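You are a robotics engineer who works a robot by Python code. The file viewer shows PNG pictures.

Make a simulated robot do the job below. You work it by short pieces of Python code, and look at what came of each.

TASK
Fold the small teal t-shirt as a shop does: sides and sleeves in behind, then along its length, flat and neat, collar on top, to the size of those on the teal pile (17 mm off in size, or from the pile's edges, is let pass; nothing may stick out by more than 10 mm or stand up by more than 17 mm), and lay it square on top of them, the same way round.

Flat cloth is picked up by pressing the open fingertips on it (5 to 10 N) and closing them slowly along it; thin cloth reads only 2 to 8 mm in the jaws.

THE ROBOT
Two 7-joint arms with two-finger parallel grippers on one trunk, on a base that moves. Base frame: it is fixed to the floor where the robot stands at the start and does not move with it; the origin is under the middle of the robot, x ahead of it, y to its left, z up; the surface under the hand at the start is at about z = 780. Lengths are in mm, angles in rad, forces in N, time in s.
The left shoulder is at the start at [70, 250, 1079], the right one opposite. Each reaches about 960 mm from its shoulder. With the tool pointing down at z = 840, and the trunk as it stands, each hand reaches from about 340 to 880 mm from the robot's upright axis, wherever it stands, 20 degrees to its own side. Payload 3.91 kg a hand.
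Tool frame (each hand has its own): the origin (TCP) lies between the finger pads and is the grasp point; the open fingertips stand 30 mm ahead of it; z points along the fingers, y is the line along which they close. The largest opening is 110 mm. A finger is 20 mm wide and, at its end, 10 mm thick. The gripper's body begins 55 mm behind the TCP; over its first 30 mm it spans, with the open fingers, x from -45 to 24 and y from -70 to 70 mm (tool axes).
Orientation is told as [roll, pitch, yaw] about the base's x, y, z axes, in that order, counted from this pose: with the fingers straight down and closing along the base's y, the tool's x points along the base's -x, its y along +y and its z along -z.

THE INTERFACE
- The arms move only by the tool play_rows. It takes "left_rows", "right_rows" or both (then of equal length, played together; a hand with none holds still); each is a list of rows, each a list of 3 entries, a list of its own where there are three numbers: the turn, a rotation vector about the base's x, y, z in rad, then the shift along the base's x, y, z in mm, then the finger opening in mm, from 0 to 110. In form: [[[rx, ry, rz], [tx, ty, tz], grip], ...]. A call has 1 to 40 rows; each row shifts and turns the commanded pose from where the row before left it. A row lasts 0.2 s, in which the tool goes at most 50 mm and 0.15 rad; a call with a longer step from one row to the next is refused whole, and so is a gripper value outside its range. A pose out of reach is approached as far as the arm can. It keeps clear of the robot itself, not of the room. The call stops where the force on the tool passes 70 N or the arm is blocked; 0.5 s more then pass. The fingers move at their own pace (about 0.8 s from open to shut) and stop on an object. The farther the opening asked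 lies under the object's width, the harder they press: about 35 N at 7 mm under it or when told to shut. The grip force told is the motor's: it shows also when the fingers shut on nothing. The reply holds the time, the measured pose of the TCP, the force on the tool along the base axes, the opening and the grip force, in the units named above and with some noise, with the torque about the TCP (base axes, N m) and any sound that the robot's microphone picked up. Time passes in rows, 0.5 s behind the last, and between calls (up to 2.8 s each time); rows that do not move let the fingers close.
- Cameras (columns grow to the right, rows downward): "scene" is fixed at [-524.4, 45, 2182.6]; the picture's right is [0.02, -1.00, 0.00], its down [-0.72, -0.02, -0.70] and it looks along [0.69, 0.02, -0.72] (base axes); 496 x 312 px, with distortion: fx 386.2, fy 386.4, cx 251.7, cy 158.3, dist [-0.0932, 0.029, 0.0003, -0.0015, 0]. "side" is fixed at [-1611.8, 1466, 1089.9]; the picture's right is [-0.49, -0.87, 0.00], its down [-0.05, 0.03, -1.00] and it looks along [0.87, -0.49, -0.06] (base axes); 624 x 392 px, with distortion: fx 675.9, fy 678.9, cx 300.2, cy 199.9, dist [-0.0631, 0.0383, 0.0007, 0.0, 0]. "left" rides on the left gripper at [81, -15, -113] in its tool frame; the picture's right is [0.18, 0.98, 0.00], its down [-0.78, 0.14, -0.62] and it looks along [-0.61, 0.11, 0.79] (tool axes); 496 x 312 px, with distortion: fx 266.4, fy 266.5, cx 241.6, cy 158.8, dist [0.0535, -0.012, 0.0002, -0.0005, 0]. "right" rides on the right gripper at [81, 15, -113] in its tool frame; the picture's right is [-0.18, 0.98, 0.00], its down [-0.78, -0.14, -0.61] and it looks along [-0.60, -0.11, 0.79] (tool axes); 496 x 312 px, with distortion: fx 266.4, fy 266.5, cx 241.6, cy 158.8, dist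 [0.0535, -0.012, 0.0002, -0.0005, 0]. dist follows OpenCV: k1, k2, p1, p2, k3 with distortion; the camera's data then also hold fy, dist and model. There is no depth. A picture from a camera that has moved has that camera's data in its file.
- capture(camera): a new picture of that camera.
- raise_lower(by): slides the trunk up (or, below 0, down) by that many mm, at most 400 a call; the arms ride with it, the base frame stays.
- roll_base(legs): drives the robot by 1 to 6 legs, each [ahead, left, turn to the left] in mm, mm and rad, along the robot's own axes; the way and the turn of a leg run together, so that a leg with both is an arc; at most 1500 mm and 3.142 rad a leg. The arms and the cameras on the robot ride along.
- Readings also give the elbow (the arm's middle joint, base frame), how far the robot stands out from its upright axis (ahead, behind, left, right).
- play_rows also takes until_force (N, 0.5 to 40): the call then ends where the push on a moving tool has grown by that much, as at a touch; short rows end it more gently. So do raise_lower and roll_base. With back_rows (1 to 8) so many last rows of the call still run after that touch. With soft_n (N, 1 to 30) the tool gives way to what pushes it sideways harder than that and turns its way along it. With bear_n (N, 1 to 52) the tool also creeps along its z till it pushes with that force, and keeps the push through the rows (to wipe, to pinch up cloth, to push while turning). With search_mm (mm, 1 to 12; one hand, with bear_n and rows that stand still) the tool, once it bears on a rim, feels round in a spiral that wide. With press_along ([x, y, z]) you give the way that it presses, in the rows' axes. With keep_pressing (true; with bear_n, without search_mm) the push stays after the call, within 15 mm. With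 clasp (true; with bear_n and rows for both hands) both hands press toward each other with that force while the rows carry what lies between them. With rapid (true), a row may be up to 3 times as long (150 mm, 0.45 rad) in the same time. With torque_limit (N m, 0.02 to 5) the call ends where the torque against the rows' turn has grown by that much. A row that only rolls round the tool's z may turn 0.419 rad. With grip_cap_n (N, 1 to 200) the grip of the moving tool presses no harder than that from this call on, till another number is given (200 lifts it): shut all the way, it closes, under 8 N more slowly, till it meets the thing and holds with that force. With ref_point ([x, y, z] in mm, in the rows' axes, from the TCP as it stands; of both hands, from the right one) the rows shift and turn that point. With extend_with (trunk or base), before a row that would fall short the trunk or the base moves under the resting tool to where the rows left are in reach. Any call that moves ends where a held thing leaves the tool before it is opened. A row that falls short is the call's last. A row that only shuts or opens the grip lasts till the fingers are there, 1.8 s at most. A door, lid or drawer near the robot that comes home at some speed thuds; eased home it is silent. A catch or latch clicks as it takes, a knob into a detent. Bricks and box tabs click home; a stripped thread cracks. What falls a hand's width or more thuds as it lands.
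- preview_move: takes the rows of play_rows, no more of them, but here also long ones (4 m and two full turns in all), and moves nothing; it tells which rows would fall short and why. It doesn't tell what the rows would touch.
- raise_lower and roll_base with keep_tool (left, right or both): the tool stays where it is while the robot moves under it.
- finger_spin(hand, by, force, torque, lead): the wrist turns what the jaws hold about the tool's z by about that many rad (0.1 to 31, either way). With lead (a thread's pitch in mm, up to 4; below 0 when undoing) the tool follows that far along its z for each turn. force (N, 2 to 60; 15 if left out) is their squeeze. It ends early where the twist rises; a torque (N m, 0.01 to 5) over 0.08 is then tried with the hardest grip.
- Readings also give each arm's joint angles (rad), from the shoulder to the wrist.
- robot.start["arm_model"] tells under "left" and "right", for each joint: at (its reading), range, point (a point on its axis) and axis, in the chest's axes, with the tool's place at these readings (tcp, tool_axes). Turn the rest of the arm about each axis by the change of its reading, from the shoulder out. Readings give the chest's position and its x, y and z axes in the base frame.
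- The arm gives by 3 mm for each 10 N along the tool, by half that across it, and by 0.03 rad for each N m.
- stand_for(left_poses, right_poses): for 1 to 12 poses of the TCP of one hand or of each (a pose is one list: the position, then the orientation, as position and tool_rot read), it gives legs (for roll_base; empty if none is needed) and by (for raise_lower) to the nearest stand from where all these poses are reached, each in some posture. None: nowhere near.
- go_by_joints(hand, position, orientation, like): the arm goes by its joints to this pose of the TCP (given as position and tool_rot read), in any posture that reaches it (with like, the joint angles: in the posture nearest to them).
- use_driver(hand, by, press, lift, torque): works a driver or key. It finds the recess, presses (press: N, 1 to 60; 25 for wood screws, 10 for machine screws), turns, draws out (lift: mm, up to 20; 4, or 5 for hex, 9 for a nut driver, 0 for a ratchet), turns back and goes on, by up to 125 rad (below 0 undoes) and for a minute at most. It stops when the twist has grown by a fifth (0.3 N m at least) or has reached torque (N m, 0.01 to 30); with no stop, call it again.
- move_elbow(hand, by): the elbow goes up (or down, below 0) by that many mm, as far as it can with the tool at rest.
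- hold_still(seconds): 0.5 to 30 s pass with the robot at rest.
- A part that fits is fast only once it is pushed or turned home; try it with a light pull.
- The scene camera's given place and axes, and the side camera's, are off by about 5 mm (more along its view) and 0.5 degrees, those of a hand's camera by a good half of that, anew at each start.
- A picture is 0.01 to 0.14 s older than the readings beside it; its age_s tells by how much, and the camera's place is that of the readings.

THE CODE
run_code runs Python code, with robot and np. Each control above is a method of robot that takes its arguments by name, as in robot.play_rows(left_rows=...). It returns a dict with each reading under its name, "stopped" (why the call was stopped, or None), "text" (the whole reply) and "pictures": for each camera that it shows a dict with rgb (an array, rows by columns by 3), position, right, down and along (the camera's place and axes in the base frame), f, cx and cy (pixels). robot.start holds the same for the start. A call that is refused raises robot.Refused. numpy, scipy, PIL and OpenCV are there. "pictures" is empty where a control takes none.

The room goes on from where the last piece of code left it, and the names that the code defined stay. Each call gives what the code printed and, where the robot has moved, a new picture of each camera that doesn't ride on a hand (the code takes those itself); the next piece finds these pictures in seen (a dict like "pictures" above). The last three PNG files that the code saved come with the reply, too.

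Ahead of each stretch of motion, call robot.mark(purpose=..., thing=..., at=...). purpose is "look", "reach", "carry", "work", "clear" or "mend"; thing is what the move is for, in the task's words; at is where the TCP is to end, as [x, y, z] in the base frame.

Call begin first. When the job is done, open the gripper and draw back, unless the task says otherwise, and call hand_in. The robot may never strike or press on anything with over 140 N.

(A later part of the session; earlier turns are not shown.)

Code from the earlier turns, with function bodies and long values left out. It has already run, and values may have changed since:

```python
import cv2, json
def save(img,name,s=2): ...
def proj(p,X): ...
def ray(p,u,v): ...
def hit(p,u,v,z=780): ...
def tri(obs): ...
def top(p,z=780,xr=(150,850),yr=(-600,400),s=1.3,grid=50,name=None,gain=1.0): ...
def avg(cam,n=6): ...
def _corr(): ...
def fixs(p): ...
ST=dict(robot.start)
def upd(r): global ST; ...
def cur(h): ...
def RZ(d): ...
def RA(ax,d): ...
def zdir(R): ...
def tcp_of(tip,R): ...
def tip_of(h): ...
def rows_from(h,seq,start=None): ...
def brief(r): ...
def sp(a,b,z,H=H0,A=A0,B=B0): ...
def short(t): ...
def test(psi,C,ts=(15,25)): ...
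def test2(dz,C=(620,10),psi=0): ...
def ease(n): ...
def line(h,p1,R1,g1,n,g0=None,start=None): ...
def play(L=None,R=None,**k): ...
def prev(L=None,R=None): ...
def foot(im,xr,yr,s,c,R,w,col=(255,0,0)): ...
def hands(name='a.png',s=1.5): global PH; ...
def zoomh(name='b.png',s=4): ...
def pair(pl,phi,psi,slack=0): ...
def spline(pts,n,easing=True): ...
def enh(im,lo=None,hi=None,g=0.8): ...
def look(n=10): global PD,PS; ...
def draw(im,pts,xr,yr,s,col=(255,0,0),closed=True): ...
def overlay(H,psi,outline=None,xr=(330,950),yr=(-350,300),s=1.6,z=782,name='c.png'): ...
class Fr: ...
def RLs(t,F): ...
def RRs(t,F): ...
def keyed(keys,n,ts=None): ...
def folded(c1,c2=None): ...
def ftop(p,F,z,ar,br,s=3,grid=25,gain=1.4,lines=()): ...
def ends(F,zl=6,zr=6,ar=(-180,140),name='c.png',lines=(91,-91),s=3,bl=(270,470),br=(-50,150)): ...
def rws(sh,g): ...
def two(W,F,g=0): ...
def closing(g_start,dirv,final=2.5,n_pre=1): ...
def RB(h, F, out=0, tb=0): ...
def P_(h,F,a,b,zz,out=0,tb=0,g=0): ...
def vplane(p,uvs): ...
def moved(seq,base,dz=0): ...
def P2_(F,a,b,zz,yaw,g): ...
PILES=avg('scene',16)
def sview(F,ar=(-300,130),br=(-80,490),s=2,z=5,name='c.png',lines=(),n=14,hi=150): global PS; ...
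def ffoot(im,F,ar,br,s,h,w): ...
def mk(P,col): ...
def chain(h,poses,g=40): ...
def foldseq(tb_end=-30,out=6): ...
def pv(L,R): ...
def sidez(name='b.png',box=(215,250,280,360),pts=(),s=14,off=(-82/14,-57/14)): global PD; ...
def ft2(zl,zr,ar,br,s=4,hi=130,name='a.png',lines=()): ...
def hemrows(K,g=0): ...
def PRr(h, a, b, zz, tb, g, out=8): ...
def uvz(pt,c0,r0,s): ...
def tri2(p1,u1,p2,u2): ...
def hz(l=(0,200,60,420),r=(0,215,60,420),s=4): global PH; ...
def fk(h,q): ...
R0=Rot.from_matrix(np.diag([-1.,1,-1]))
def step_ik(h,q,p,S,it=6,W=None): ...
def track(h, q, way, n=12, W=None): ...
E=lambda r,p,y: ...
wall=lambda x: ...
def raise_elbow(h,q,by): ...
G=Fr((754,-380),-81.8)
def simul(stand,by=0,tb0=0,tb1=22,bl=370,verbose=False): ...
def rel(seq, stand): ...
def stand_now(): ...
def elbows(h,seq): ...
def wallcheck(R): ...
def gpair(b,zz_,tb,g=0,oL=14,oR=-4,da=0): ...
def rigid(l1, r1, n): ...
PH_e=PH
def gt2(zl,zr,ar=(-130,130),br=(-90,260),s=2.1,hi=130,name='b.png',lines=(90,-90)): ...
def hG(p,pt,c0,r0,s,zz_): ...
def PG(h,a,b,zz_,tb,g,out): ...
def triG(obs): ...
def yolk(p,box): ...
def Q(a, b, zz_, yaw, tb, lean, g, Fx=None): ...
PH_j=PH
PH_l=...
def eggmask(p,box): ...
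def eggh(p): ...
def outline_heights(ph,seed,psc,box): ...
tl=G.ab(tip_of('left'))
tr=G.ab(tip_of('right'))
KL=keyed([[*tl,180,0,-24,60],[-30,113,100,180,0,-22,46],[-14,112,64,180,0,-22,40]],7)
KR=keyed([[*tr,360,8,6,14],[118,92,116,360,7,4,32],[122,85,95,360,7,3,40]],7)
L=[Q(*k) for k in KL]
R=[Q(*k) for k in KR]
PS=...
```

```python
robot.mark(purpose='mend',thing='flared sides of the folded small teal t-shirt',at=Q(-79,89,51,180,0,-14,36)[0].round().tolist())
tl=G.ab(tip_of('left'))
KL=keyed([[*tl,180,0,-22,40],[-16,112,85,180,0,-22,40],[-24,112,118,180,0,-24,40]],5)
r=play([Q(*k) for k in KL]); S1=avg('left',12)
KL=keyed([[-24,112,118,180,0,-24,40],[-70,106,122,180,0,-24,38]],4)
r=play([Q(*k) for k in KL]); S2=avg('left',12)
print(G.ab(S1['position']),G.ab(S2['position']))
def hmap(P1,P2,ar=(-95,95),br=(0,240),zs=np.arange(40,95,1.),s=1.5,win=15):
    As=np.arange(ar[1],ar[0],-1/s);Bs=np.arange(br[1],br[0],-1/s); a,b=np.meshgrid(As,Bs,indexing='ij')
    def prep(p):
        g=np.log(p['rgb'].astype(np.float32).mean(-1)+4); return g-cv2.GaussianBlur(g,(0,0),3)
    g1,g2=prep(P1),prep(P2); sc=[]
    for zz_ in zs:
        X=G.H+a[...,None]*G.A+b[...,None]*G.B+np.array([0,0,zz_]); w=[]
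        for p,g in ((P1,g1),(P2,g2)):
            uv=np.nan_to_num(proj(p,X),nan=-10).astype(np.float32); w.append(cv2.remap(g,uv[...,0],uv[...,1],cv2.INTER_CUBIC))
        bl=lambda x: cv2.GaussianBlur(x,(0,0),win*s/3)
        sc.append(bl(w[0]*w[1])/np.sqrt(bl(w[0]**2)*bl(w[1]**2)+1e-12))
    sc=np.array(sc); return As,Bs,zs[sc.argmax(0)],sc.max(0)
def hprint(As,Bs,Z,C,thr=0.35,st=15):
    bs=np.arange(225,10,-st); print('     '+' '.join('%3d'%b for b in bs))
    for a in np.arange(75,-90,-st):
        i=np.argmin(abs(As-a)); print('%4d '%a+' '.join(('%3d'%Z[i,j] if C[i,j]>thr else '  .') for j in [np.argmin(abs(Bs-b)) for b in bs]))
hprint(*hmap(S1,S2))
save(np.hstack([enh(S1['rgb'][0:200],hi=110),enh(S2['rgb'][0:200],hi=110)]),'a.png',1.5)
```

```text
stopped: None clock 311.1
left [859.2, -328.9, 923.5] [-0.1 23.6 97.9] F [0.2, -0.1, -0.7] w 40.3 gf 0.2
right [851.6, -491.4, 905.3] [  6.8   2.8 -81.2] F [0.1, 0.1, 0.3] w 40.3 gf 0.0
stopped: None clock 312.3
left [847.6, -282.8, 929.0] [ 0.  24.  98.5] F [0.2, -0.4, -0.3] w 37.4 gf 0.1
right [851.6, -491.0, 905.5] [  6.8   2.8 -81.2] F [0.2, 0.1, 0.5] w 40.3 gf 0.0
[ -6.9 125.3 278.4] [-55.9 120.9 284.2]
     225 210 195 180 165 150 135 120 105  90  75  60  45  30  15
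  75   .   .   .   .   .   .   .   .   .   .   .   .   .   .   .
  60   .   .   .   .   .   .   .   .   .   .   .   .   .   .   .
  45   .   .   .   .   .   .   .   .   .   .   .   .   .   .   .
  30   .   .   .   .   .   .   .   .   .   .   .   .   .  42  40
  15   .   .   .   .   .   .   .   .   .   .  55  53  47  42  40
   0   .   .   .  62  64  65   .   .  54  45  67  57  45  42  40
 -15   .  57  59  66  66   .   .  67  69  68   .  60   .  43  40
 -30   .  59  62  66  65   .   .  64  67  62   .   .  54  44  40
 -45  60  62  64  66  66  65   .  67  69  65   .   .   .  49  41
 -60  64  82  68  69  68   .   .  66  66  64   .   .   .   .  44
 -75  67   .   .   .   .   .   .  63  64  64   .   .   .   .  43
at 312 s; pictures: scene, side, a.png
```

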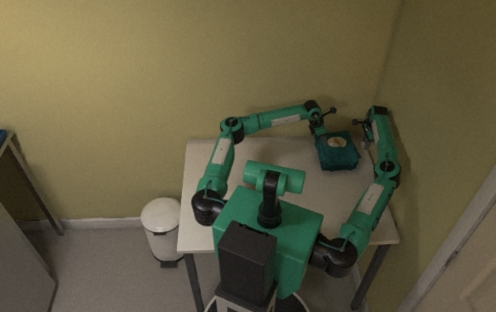

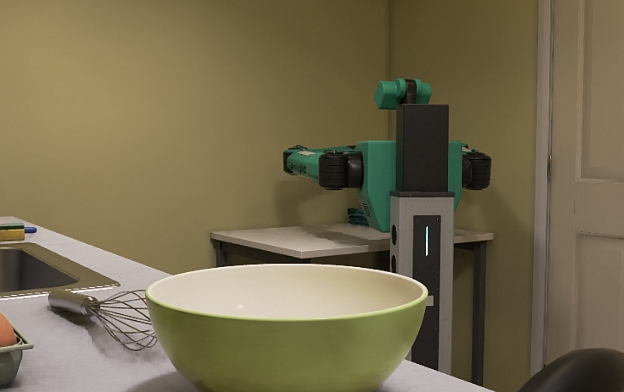

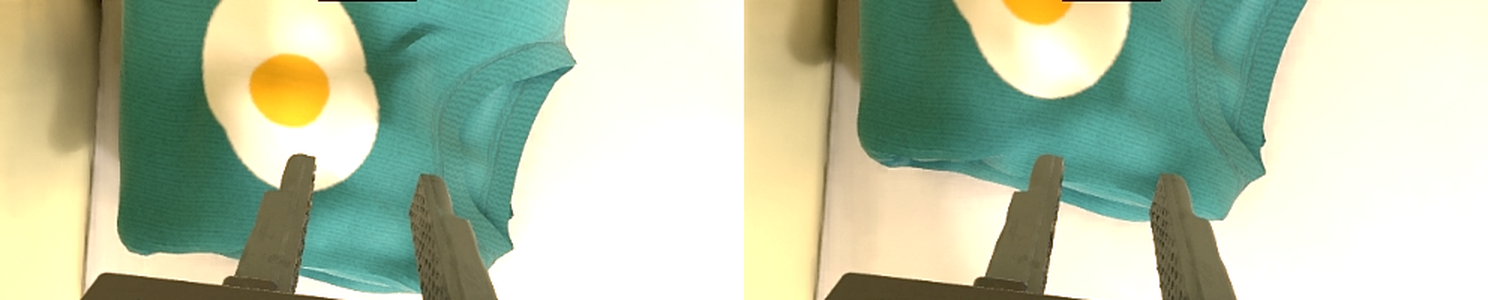

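```python
KR=keyed([[122,85,95,360,7,3,40],[123,83,60,360,6,4,40],[122,82,35,360,5,5,40]],7)
KL=keyed([[-70,106,122,180,0,-24,38],[-113,94,88,180,0,-16,36],[-116,89,31,180,0,-14,36]],7)
L=[Q(*k) for k in KL]; R=[Q(*k) for k in KR]
wallcheck(R)
KR2=keyed([[122,82,35],[111,82,39],[103,82,46],[92,82,50],[79,82,53]],12); KL2=keyed([[-116,89,31],[-106,89,35],[-97,89,42],[-89,89,47],[-80,89,51]],12)
R2=[Q(*k,360,5,5,40) for k in KR2]; L2=[Q(*k,180,0,-14,36) for k in KL2]
wallcheck(R+R2)
if prev(L+L2,R+R2):
    r=play(L,R)
    r=play(L2,R2,until_force=4)
    print(G.ab(tip_of('left')),G.ab(tip_of('right')),ST['right_elbow'])
    PH={c:avg(c,8) for c in ['left','right']}
    save(np.hstack([enh(PH['left']['rgb'][0:200,100:400],hi=90),enh(PH['right']['rgb'][0:200,100:400],hi=80)]),'a.png',2.5)
    PS=avg('scene',30); save(enh(PS['rgb'][122:178,312:368],hi=80),'c.png',14)
```

```text
elbow clear 58 cam clear 130 err 0.0 last elbow [ 468. -443. 1055.]
elbow clear 51 cam clear 130 err 0.0 last elbow [ 457. -459. 1075.]
every row is in reach
stopped: None clock 314.3
left [824.5, -245.4, 840.5] [ 0.  14.4 98. ] F [-0.2, -0.5, -0.2] w 37.4 gf 0.1
right [850.9, -491.4, 844.1] [  5.2   5.  -81.2] F [0.3, 0.0, 0.3] w 40.3 gf 0.1
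stopped: None clock 317.9
left [829.4, -281.2, 859.9] [ 0.1 13.8 98. ] F [-0.1, -0.1, -0.7] w 35.5 gf 0.1
right [843.6, -449.2, 862.8] [  5.2   5.  -81.3] F [0.1, -0.1, 0.4] w 40.3 gf 0.0
[-79.9  88.7  50.8] [78.7 81.5 53. ] [454.1, -467.1, 1077.0]
at 318 s; pictures: scene, side, a.png, c.png
```

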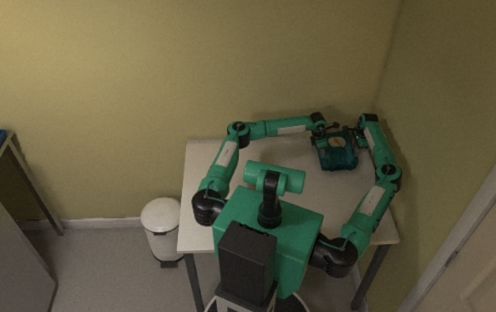

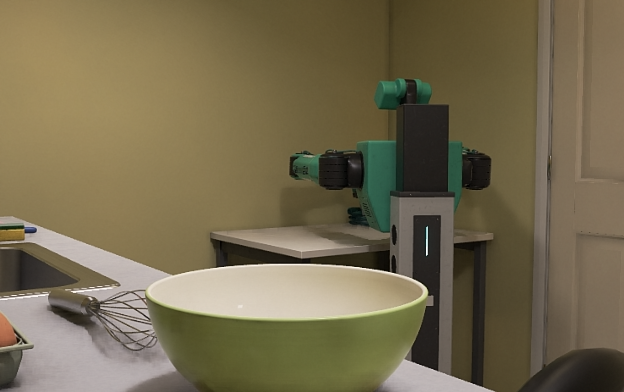

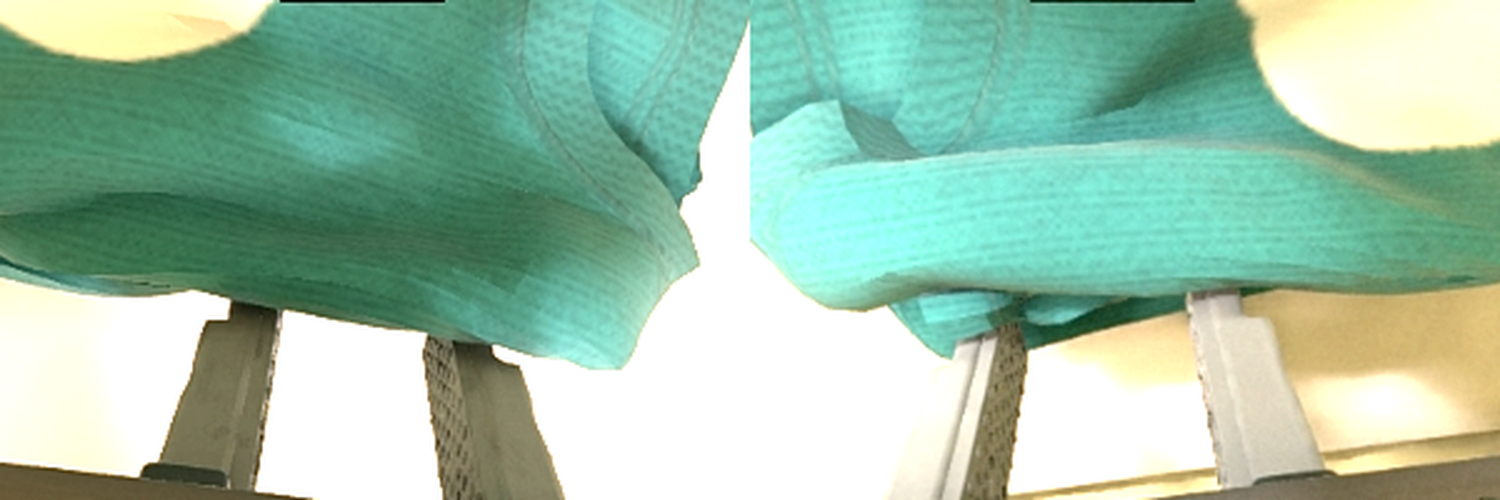

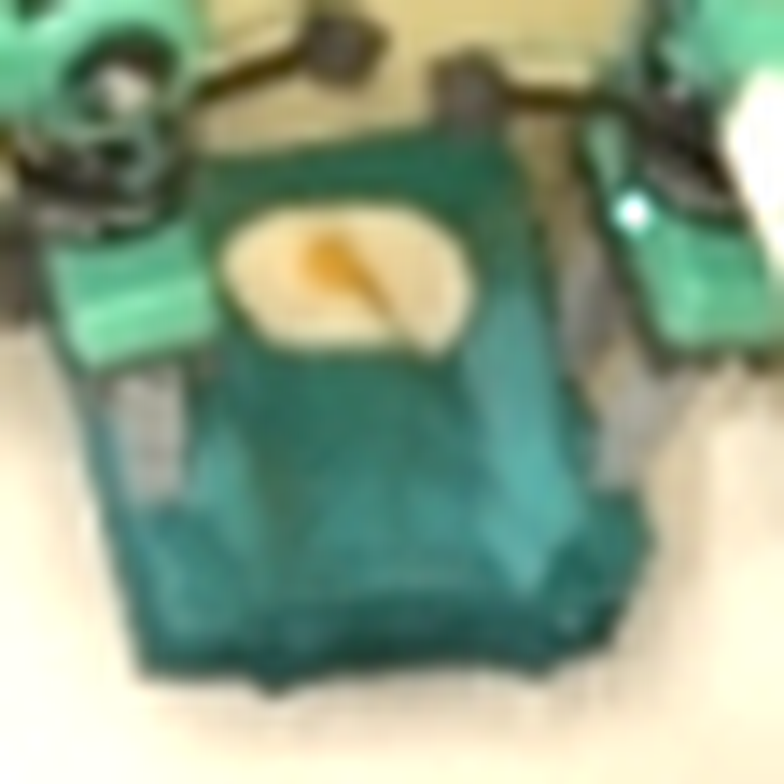

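```python
KR=keyed([[79,82,53,360,5,5,40],[100,83,54,360,5,5,40],[115,86,66,360,6,5,40],[112,96,100,360,8,8,40],[92,104,125,360,8,10,40]],11); KL=keyed([[-80,89,51,180,0,-14,36],[-100,89,52,180,0,-14,36],[-113,92,66,180,0,-16,36],[-110,100,100,180,0,-20,36],[-90,106,125,180,0,-24,36]],11)
L=[Q(*k) for k in KL]; R=[Q(*k) for k in KR]
wallcheck(R)
if prev(L,R):
    r=play(L,R)
    PH={c:avg(c,10) for c in ['left','right']}; PH_m=PH
    gt2(55,55,br=(-20,260),s=2.7)
    save(np.vstack([enh(PH['left']['rgb'][0:140,40:440],hi=90),enh(PH['right']['rgb'][0:130,60:460],hi=80)]),'a.png',3.5)
    PS=avg('scene',30); save(enh(PS['rgb'][122:178,312:368],hi=80),'c.png',14)
    print(G.ab(PH['left']['position']),G.ab(PH['right']['position']))
```

```text
elbow clear 52 cam clear 133 err 0.0 last elbow [ 483. -410. 1090.]
every row is in reach
stopped: None clock 321.7
left [844.2, -263.6, 932.2] [ 0.3 23.8 98.7] F [0.1, -0.1, -0.7] w 35.5 gf 0.2
right [866.3, -463.0, 934.8] [  7.9  10.  -80.6] F [0.1, 0.1, 0.3] w 40.3 gf 0.0
[-74.7 121.  287.4] [ 39.2  96.7 280.7]
at 322 s; pictures: scene, side, b.png, a.png, c.png
```

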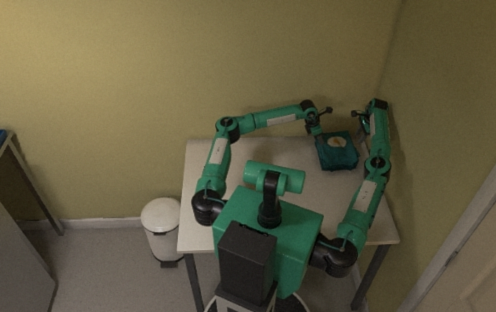

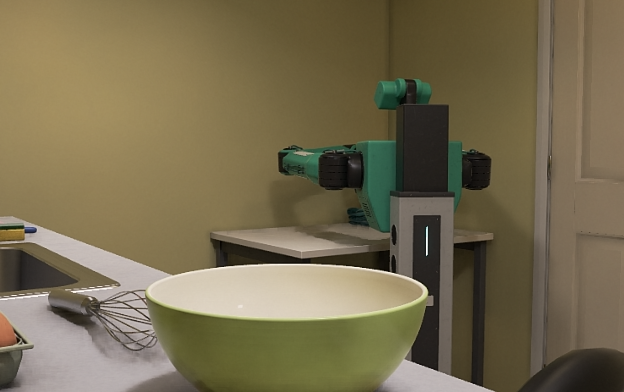

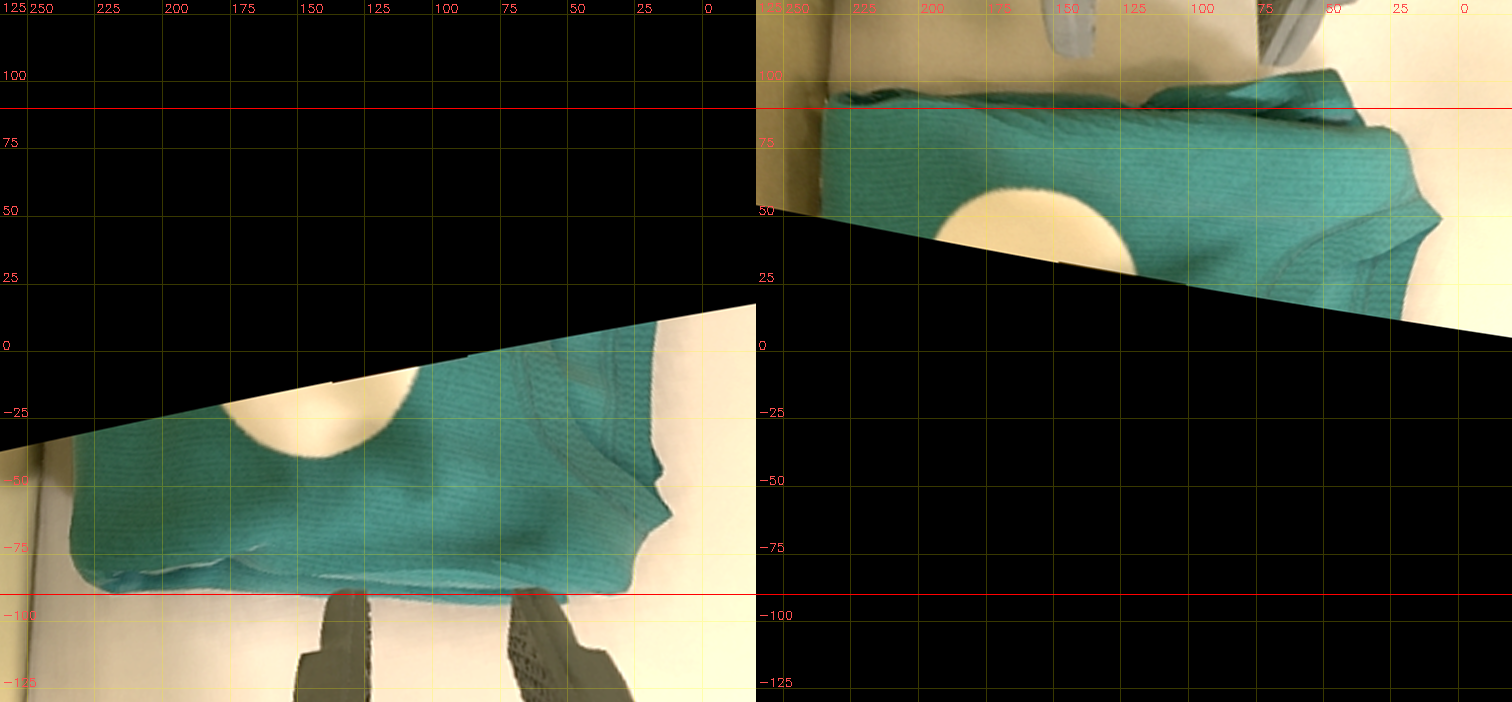

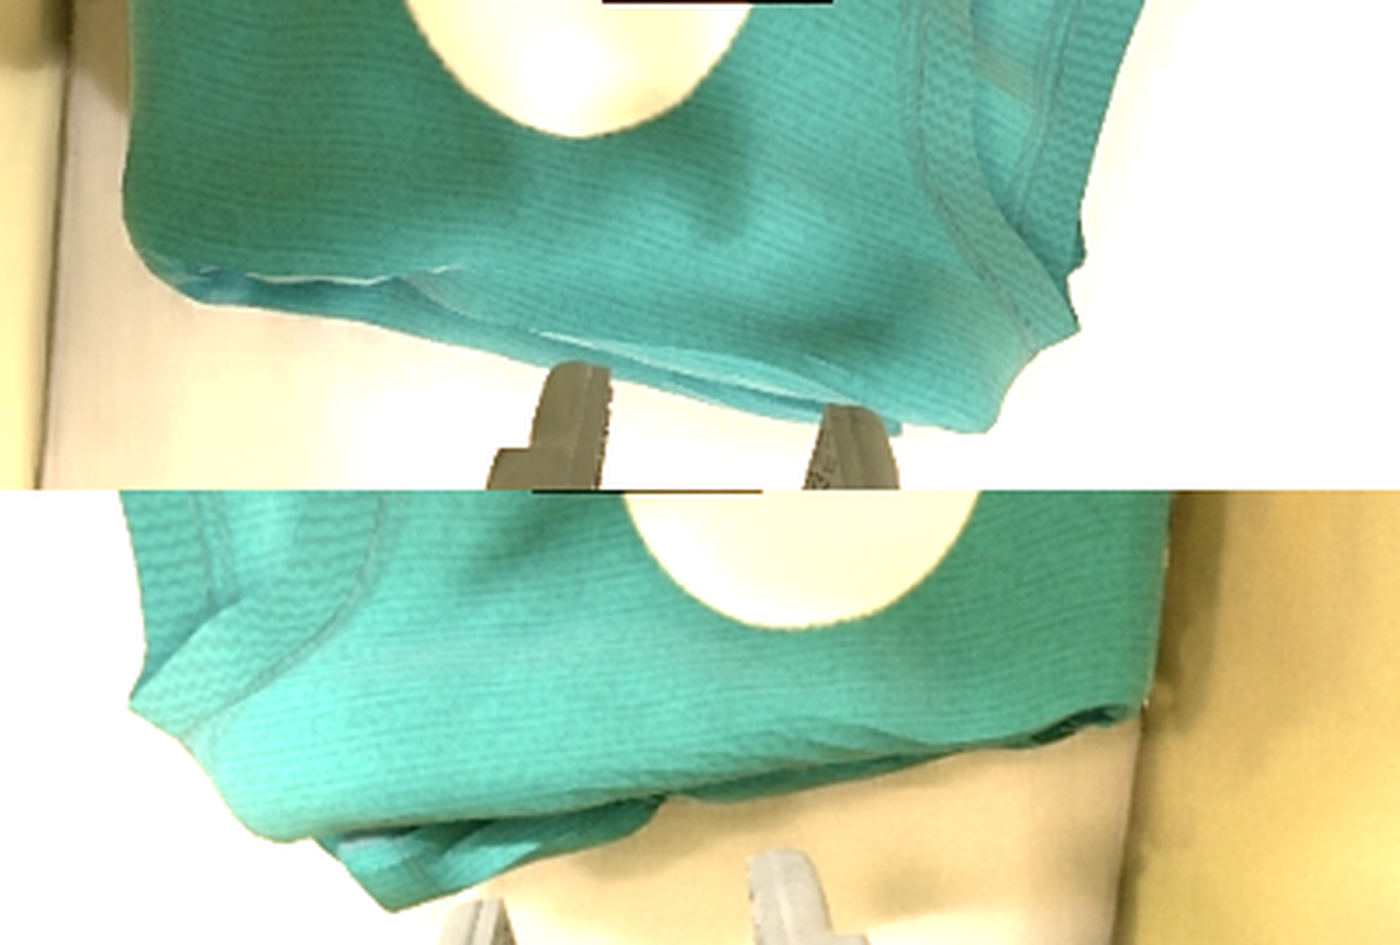

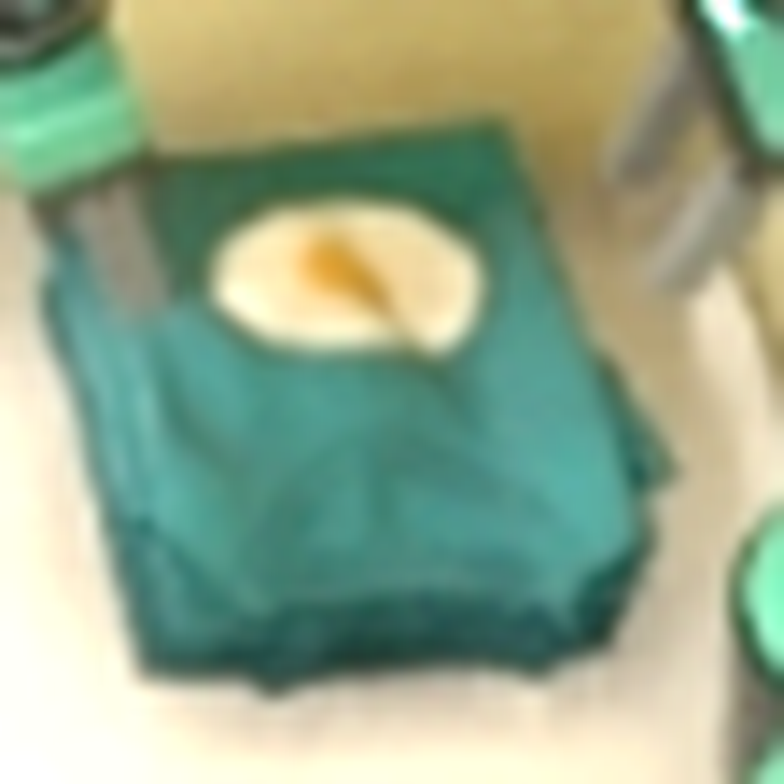

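```python
PR=avg('right',30)
save(enh(PR['rgb'][75:130,135:275],hi=80),'a.png',10)
PS=avg('scene',60); save(enh(PS['rgb'][140:175,345:370],hi=70),'c.png',24)
print(triG([(PR,(393,910-490),60,0,3.5),(fixs(PS),(680,470),312,122,14)]))
```

```text
(array([105.1,  46.7,  54.5]), [[0.1, 1.2], [-0.2, 0.1]])
at 322 s; pictures: a.png, c.png
```

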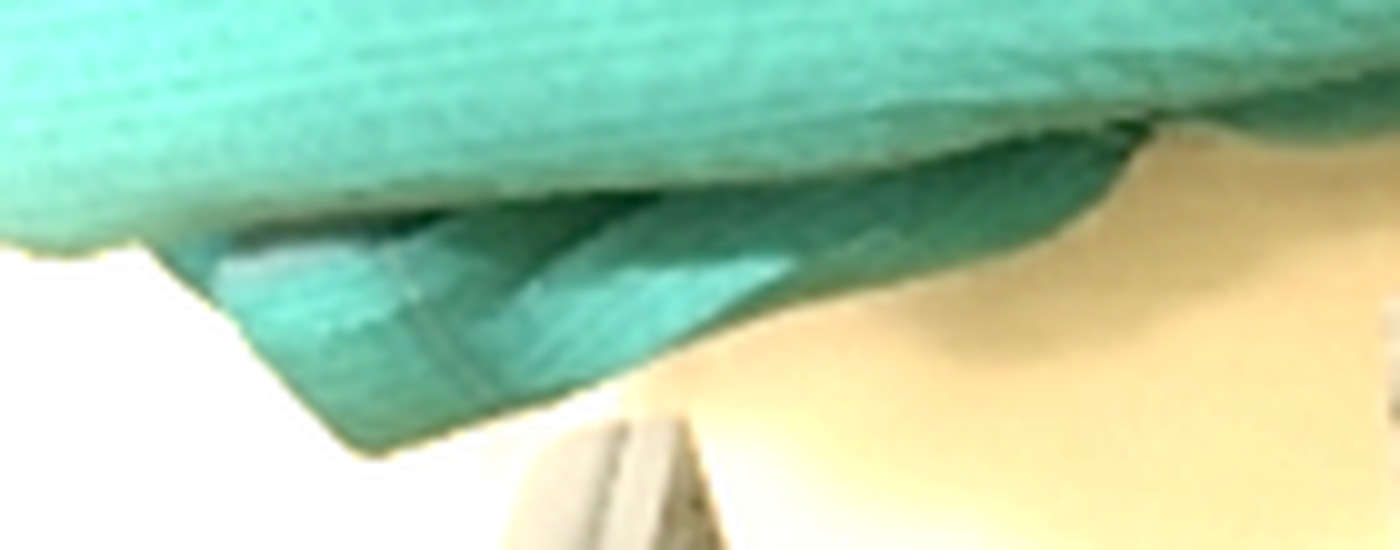

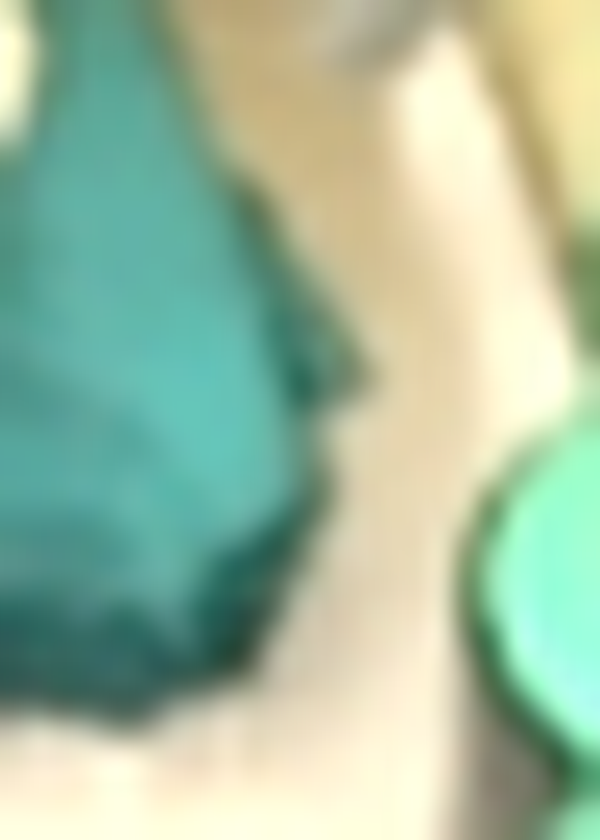

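```python
Lp=[Q(-20,60,130,180,2,-24,42),Q(58,24,90,180,2,-18,42),Q(58,24,46,180,2,-18,42),Q(58,36,46,180,2,-18,42),Q(50,40,75,180,4,-35,42),Q(36,44,95,180,6,-50,42)]
Rw=Q(112,190,140,360,24,6,16)
for yaw,lean in ((360,10),(335,10)):
    Rp=[Rw]*6+[Q(122,100,100,yaw,10,lean,16),Q(122,62,36,yaw,6,lean,16),Q(100,62,50,yaw,6,lean,16),Q(76,62,52,yaw,6,lean,16)]
    Lq=Lp+[Lp[-1]]*4
    print(yaw,pv(Lq,Rp)); wallcheck(Rp)
    print([ (G.ab(p-190*zdir(S))).round() for p,S,g in Rp[-4:]])
```

```text
360 right hand would fall short: row 1, 2, 3, 4, 5, 6, 7 (row 1: the arm is stretched; short by 59.0 mm and 0.209 rad)
elbow clear 26 cam clear 115 err 153.2 last elbow [ 436. -486. 1082.]
[array([160.,  62., 313.]), array([160.,  39., 252.]), array([138.,  39., 266.]), array([114.,  39., 268.])]
335 right hand would fall short: row 1, 2, 3, 4, 5, 6, 7 (row 1: the arm is stretched; short by 59.0 mm and 0.209 rad)
elbow clear 27 cam clear 104 err 153.2 last elbow [ 436. -485. 1085.]
[array([160.,  62., 313.]), array([160.,  39., 252.]), array([138.,  39., 266.]), array([114.,  39., 268.])]
at 322 s; pictures: scene, side
```

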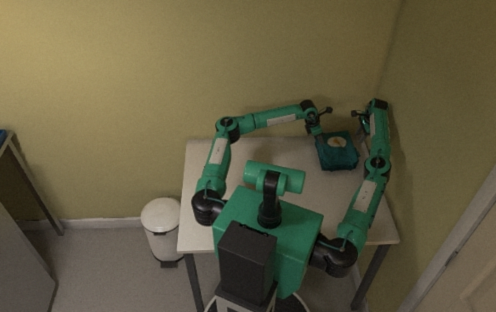

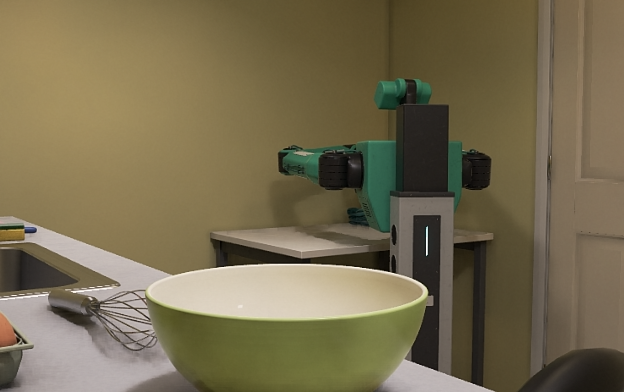

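```python
def wallcheck(R):
    o=elbows('right',R); 
    cam=[p+(S*R0).apply([81,15,-113]) for p,S,g in R]; wr=[p-190*zdir(S) for p,S,g in R]
    print('elbow clear',min(int(x[2][1]-88-wall(x[2][0])) for x in o),'cam clear',min(int(c[1]-20-wall(c[0])) for c in cam),'wrist clear',min(int(c[1]-55-wall(c[0])) for c in wr),'err',max(x[1] for x in o))
# the wall seen from the right camera: table edge, and the room's corner line
p=PH_j['right']; print([hit(p,*uvz(pt,744,0,1.5)[:1],pt[1]/1.5,780).round() if False else hit(p,(pt[0]-744)/1.5,pt[1]/1.5,780).round() for pt in [(760,243),(1040,196),(1340,150)]])
for Rw in (Q(116,140,190,360,22,3,16),Q(116,150,150,360,24,3,16)):
  for yaw in (360,335):
    Rp=[Rw]*6+[Q(120,100,100,yaw,10,3,16),Q(121,62,36,yaw,5,3,16),Q(100,62,50,yaw,5,7,16),Q(76,62,52,yaw,5,10,16)]
    print(yaw,pv(Lq,Rp)); wallcheck(Rp)
```

```text
[array([ 649., -560.,  780.]), array([ 825., -545.,  780.]), array([1031., -533.,  780.])]
360 OK
elbow clear 28 cam clear 135 wrist clear 13 err 0.0
335 OK
elbow clear 28 cam clear 123 wrist clear 13 err 0.0
360 OK
elbow clear 28 cam clear 135 wrist clear 13 err 0.0
335 OK
elbow clear 28 cam clear 123 wrist clear 13 err 0.0
at 322 s; pictures: scene, side
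```

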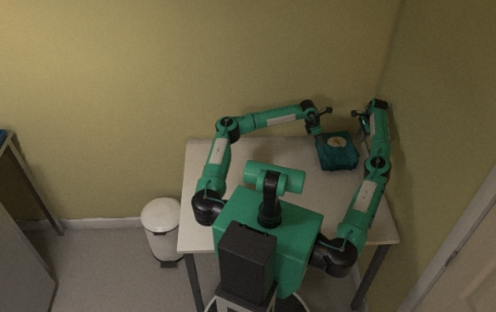

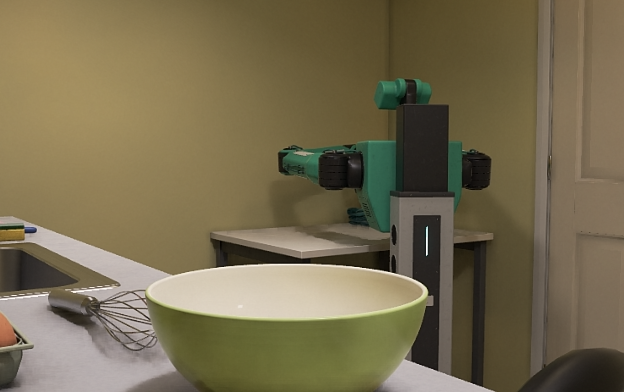

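```python
robot.mark(purpose='mend',thing='right shoulder of the folded small teal t-shirt (lift it off the hem corner)',at=Q(58,36,46,180,2,-18,0)[0].round().tolist())
tl=G.ab(tip_of('left')); tr=G.ab(tip_of('right'))
KL=keyed([[*tl,180,0,-24,36],[-35,62,122,180,1,-24,40],[35,30,105,180,2,-20,42],[58,24,78,180,2,-18,42]],11,[0,.38,.75,1])
KR=keyed([[*tr,360,8,10,40],[110,135,155,360,19,4,26],[116,150,158,360,24,2,16],[116,150,158,360,24,2,16]],11,[0,.38,.75,1])
L=[Q(*k) for k in KL]; R=[Q(*k) for k in KR]
wallcheck(R)
if prev(L,R):
    r=play(L,R)
    PH={c:avg(c,10) for c in ['left','right']}; PH_n=PH
    gt2(48,50,ar=(-40,130),br=(-30,150),s=4)
    save(np.hstack([enh(PH['left']['rgb'][0:220],hi=110),enh(PH['right']['rgb'][0:220],hi=100)]),'a.png',1.5)
    print(G.ab(PH['left']['position']),G.ab(PH['right']['position']))
```

```text
elbow clear 66 cam clear 145 wrist clear 18 err 0.0
every row is in reach
stopped: None clock 324.5
left [783.5, -425.4, 887.5] [-2.7 19.5 97. ] F [-0.6, 3.1, 2.6] w 41.4 gf 0.1
right [906.3, -477.3, 962.6] [ 24.7   2.  -80.4] F [0.8, -3.1, -3.1] w 16.6 gf 0.1
[ 87.4  31.  240.6] [ 42.6 100.8 294. ]
at 324 s; pictures: scene, side, b.png, a.png
```

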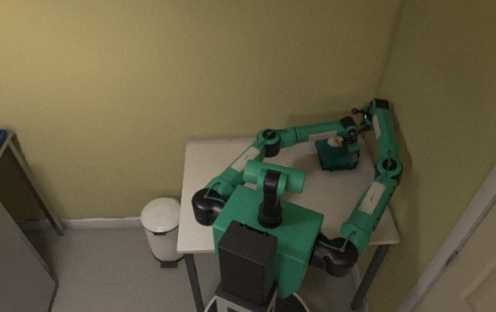

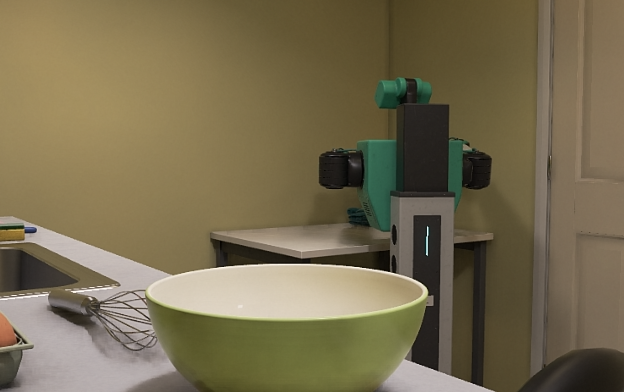

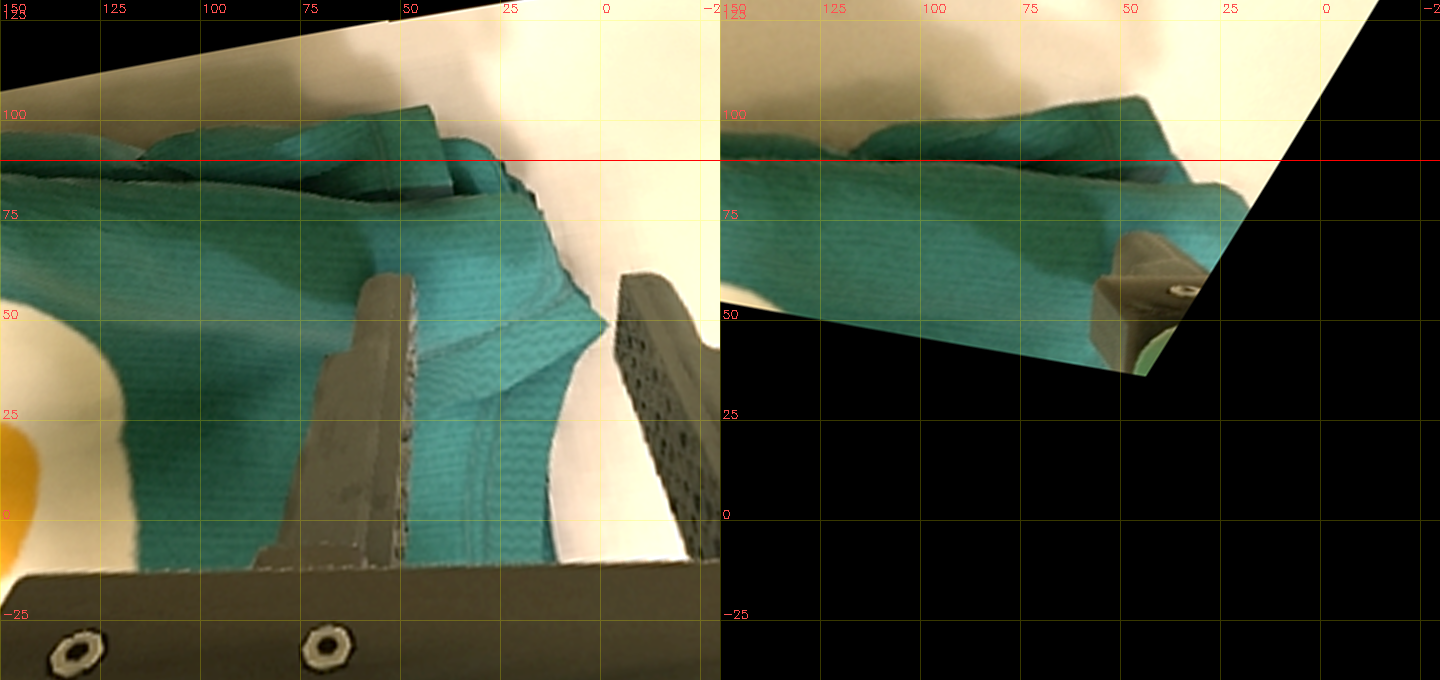

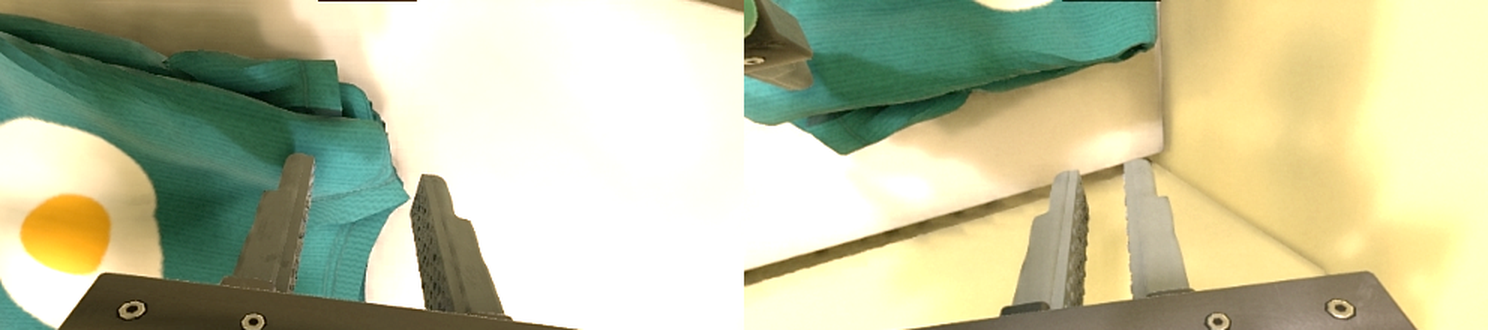

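```python
robot.mark(purpose='mend',thing='hands (part them)',at=Q(116,150,240,360,30,2,16)[0].round().tolist())
L=[Q(55,16,80,180,2,-19,42),Q(51,6,80,180,2,-19,42),Q(50,2,80,180,2,-19,42)]+[Q(50,2,80,180,2,-19,42)]*5
R=[Q(116,151,156,360,24,2,16),Q(116,152,154,360,24,2,16),Q(116,152,158,360,24.5,2,16)]+[Q(*k) for k in keyed([[116,152,158,360,24.5,2,16],[116,150,240,360,29,2,16]],5)]
wallcheck(R)
if prev(L,R):
    r=play(L,R); print(ST['right_elbow'])
    PH={c:avg(c,10) for c in ['left','right']}
    save(enh(PH['left']['rgb'][0:200,60:340],hi=110),'a.png',5)
    print(triG([(PH_n['left'],(407,204),0,0,1.5),(PH_m['right'],(130,705-490),60,0,3.5)]))
    print(triG([(PH_n['left'],(335,60),0,0,1.5),(PH_n['right'],(843-744,154),0,0,1.5)]))
```

```text
elbow clear 61 cam clear 144 wrist clear 22 err 0.0
every row is in reach
stopped: None clock 326.5
left [760.8, -419.5, 886.8] [-1.8 17.7 97.8] F [0.3, 0.1, -1.0] w 41.4 gf 0.1
right [904.0, -475.7, 1048.4] [ 28.4   1.5 -81.6] F [0.0, 0.0, 0.2] w 16.6 gf 0.0
[449.1, -454.1, 1148.1]
(array([47.2,  0.6, 45.3]), [[-2.6, -3.3], [-4.5, -2.0]])
(array([105.2,  43.5,  46.3]), [[-0.8, -2.2], [-1.8, -1.2]])
at 326 s; pictures: scene, side, a.png
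```

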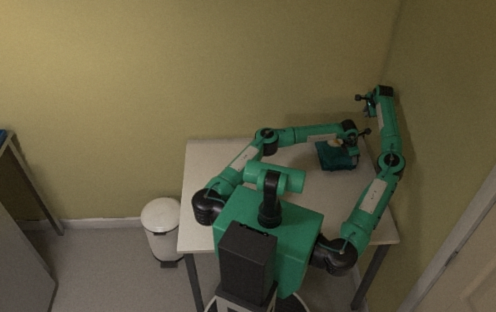

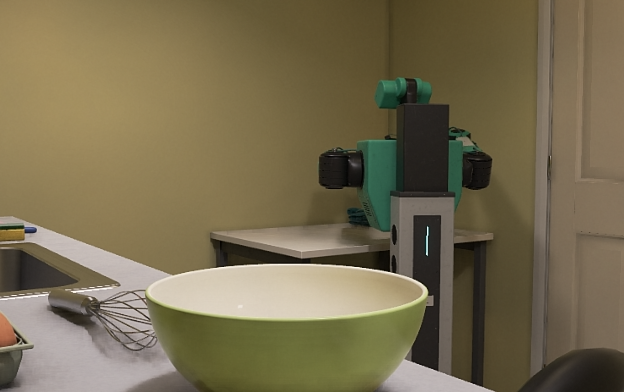

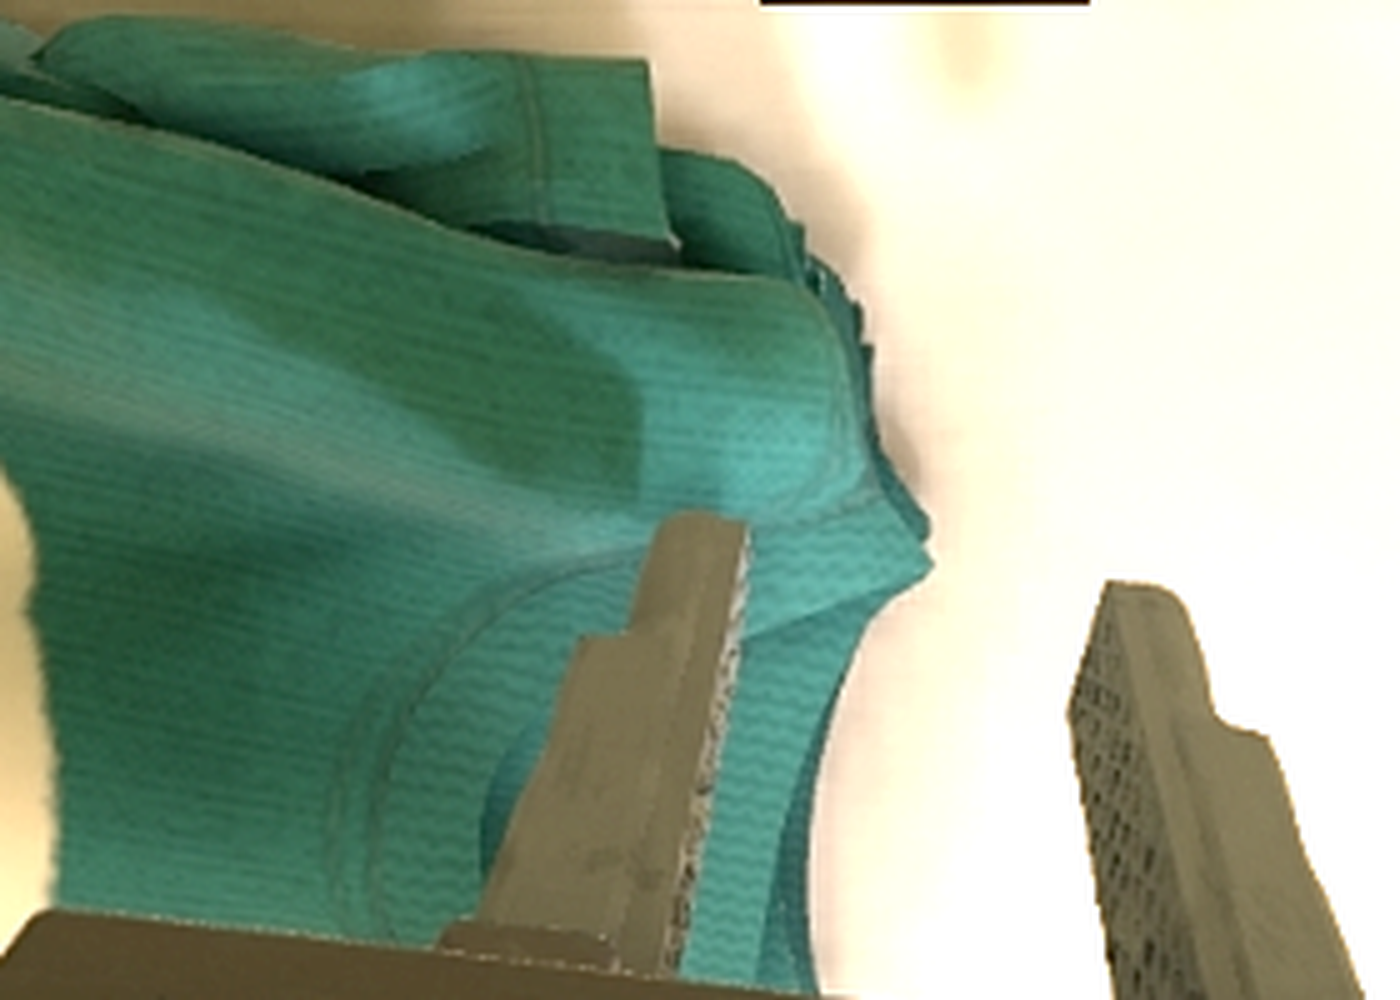

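```python
from scipy.spatial import cKDTree
def boxpts(x,y,z_,st=7):
    g=[np.linspace(a,b,max(2,int(abs(b-a)/st)+1)) for a,b in (x,y,z_)]; return np.stack(np.meshgrid(*g),-1).reshape(-1,3)
def handcloud(h,g):
    sy=-1 if h=='left' else 1
    c=np.array([81,15*sy,-113.]); al=np.array([-0.605,-0.11*sy,0.79]); ri=np.array([-0.18*sy,0.98,0]); dn=np.cross(al,ri)
    cb=boxpts((-21,21),(-21,21),(-28,3)); cam=c+cb[:,:1]*ri+cb[:,1:2]*dn+cb[:,2:]*al
    br=np.array([c-al*20+(np.array([35,0,-150])-(c-al*20))*s for s in np.linspace(0,1,10)]); br=(br[:,None]+boxpts((-7,7),(-7,7),(-7,7))[None]).reshape(-1,3)
    w=boxpts((-55,55),(-55,55),(-240,-140),9); w=w[np.hypot(w[:,0],w[:,1])<=56]
    parts={'body':boxpts((-45,24),(-70,70),(-85,-55)),'back':boxpts((-45,30),(-70,70),(-135,-85)),'cam':cam,'bracket':br,'wrist':w,
      'fingers':np.vstack([boxpts((-11,11),(s*g/2,s*(g/2+16)),(-55,30)) for s in (1,-1)])}
    return parts
def hdist(l,r,verbose=False):
    A_={k:l[0]+(l[1]*R0).apply(v) for k,v in handcloud('left',l[2]).items()}; B_={k:r[0]+(r[1]*R0).apply(v) for k,v in handcloud('right',r[2]).items()}
    best=(1e9,)
    for kb,vb in B_.items():
        T=cKDTree(vb)
        for ka,va in A_.items():
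            d=T.query(va)[0].min()
            if d<best[0]: best=(round(float(d),1),ka,kb)
    return best
print('touch',hdist(Q(58,24,78,180,2,-18,42),Q(116,150,158,360,24,2,16)))
print('earlier, no touch',hdist(Q(-80,89,51,180,0,-14,36),Q(79,82,53,360,5,5,40)),hdist(Q(-58,125,57,180,0,-24,64),Q(62,118,57,360,13,8,12)),hdist(PRr('left',-108,298,62,20,60),PRr('right',10,298,62,20,60)))
print('pinch',hdist(Q(64,30,46,180,2,-18,42),Q(116,150,240,360,29,2,16)))
for hold in [Q(36,44,95,180,6,-50,8),Q(30,44,95,180,10,-56,8),Q(35,40,90,180,18,-58,8)]:
    for yaw in (360,335,310):
        print(yaw,[hdist(hold,r_) for r_ in (Q(120,100,140,yaw,12,2,16),Q(121,62,36,yaw,5,2,16),Q(76,62,52,yaw,5,10,16))])
```

```text
touch (0.6, 'cam', 'body')
earlier, no touch (1.0, 'cam', 'cam') (1.1, 'cam', 'cam') (2.6, 'cam', 'back')
pinch (41.5, 'cam', 'body')
360 [(21.0, 'cam', 'cam'), (31.2, 'body', 'cam'), (19.3, 'cam', 'bracket')]
335 [(60.2, 'cam', 'cam'), (39.7, 'body', 'cam'), (21.8, 'fingers', 'fingers')]
310 [(52.4, 'cam', 'back'), (22.3, 'fingers', 'body'), (16.8, 'fingers', 'fingers')]
360 [(47.1, 'cam', 'cam'), (44.6, 'body', 'cam'), (26.9, 'cam', 'cam')]
335 [(73.4, 'fingers', 'fingers'), (45.7, 'fingers', 'body'), (28.6, 'fingers', 'fingers')]
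310 [(73.4, 'fingers', 'fingers'), (26.7, 'fingers', 'body'), (23.7, 'fingers', 'fingers')]
360 [(65.0, 'cam', 'cam'), (43.5, 'body', 'cam'), (26.8, 'cam', 'cam')]
335 [(72.4, 'fingers', 'fingers'), (43.8, 'fingers', 'body'), (23.2, 'fingers', 'fingers')]
310 [(73.6, 'fingers', 'fingers'), (27.6, 'fingers', 'body'), (18.4, 'fingers', 'fingers')]
at 326 s; pictures: none, as the robot has not moved
```

```python
robot.mark(purpose='mend',thing='right shoulder of the folded small teal t-shirt (lift it off the hem corner)',at=Q(64,33,48,180,4,-18,0)[0].round().tolist())
KL=keyed([[50,2,80,180,2,-19,42],[62,15,70,180,4,-18,42],[64,17,50,180,4,-18,42]],6)
L=[Q(*k) for k in KL]
print(min(hdist(l,(cur('right')[0],cur('right')[1],16)) for l in L))
if prev(L):
    r=play(L)
    PL=avg('left',6)
    gs=[42,42,38,34,30,26,22,18,15,12,0,0,0]
    rows=[];g0=42
    for g in gs:
        d=0.5*(g0-max(g,10)); g0=max(g,10); rows.append(rws(G.B*d*0.9,g))
    if abs(ST['left_force'][2])<8:
        r=upd(robot.play_rows(left_rows=rows,bear_n=3,press_along=[0,0,-1])); brief(r)
    print(G.ab(tip_of('left')))
    PL2=avg('left',6)
    save(np.hstack([enh(PL['rgb'][0:200,110:360],hi=110),enh(PL2['rgb'][0:200,110:360],hi=110)]),'a.png',3)
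```

```text
(20.7, 'cam', 'body')
every row is in reach
stopped: None clock 328.3
left [776.3, -432.3, 858.9] [-4.4 17.8 96.8] F [0.4, -0.1, -0.4] w 41.4 gf 0.1
right [904.3, -475.3, 1048.6] [ 28.4   1.5 -81.5] F [0.2, 0.1, 0.3] w 16.6 gf 0.0
stopped: None clock 335.8
left [790.8, -429.9, 855.6] [-4.1 18.  96.7] F [-0.3, -0.4, 3.2] w 3.0 gf 10.5
right [904.1, -475.3, 1048.7] [ 28.4   1.5 -81.5] F [0.1, -0.1, 0.3] w 16.6 gf 0.0
[63.9 31.2 47.1]
at 336 s; pictures: scene, side, a.png
```

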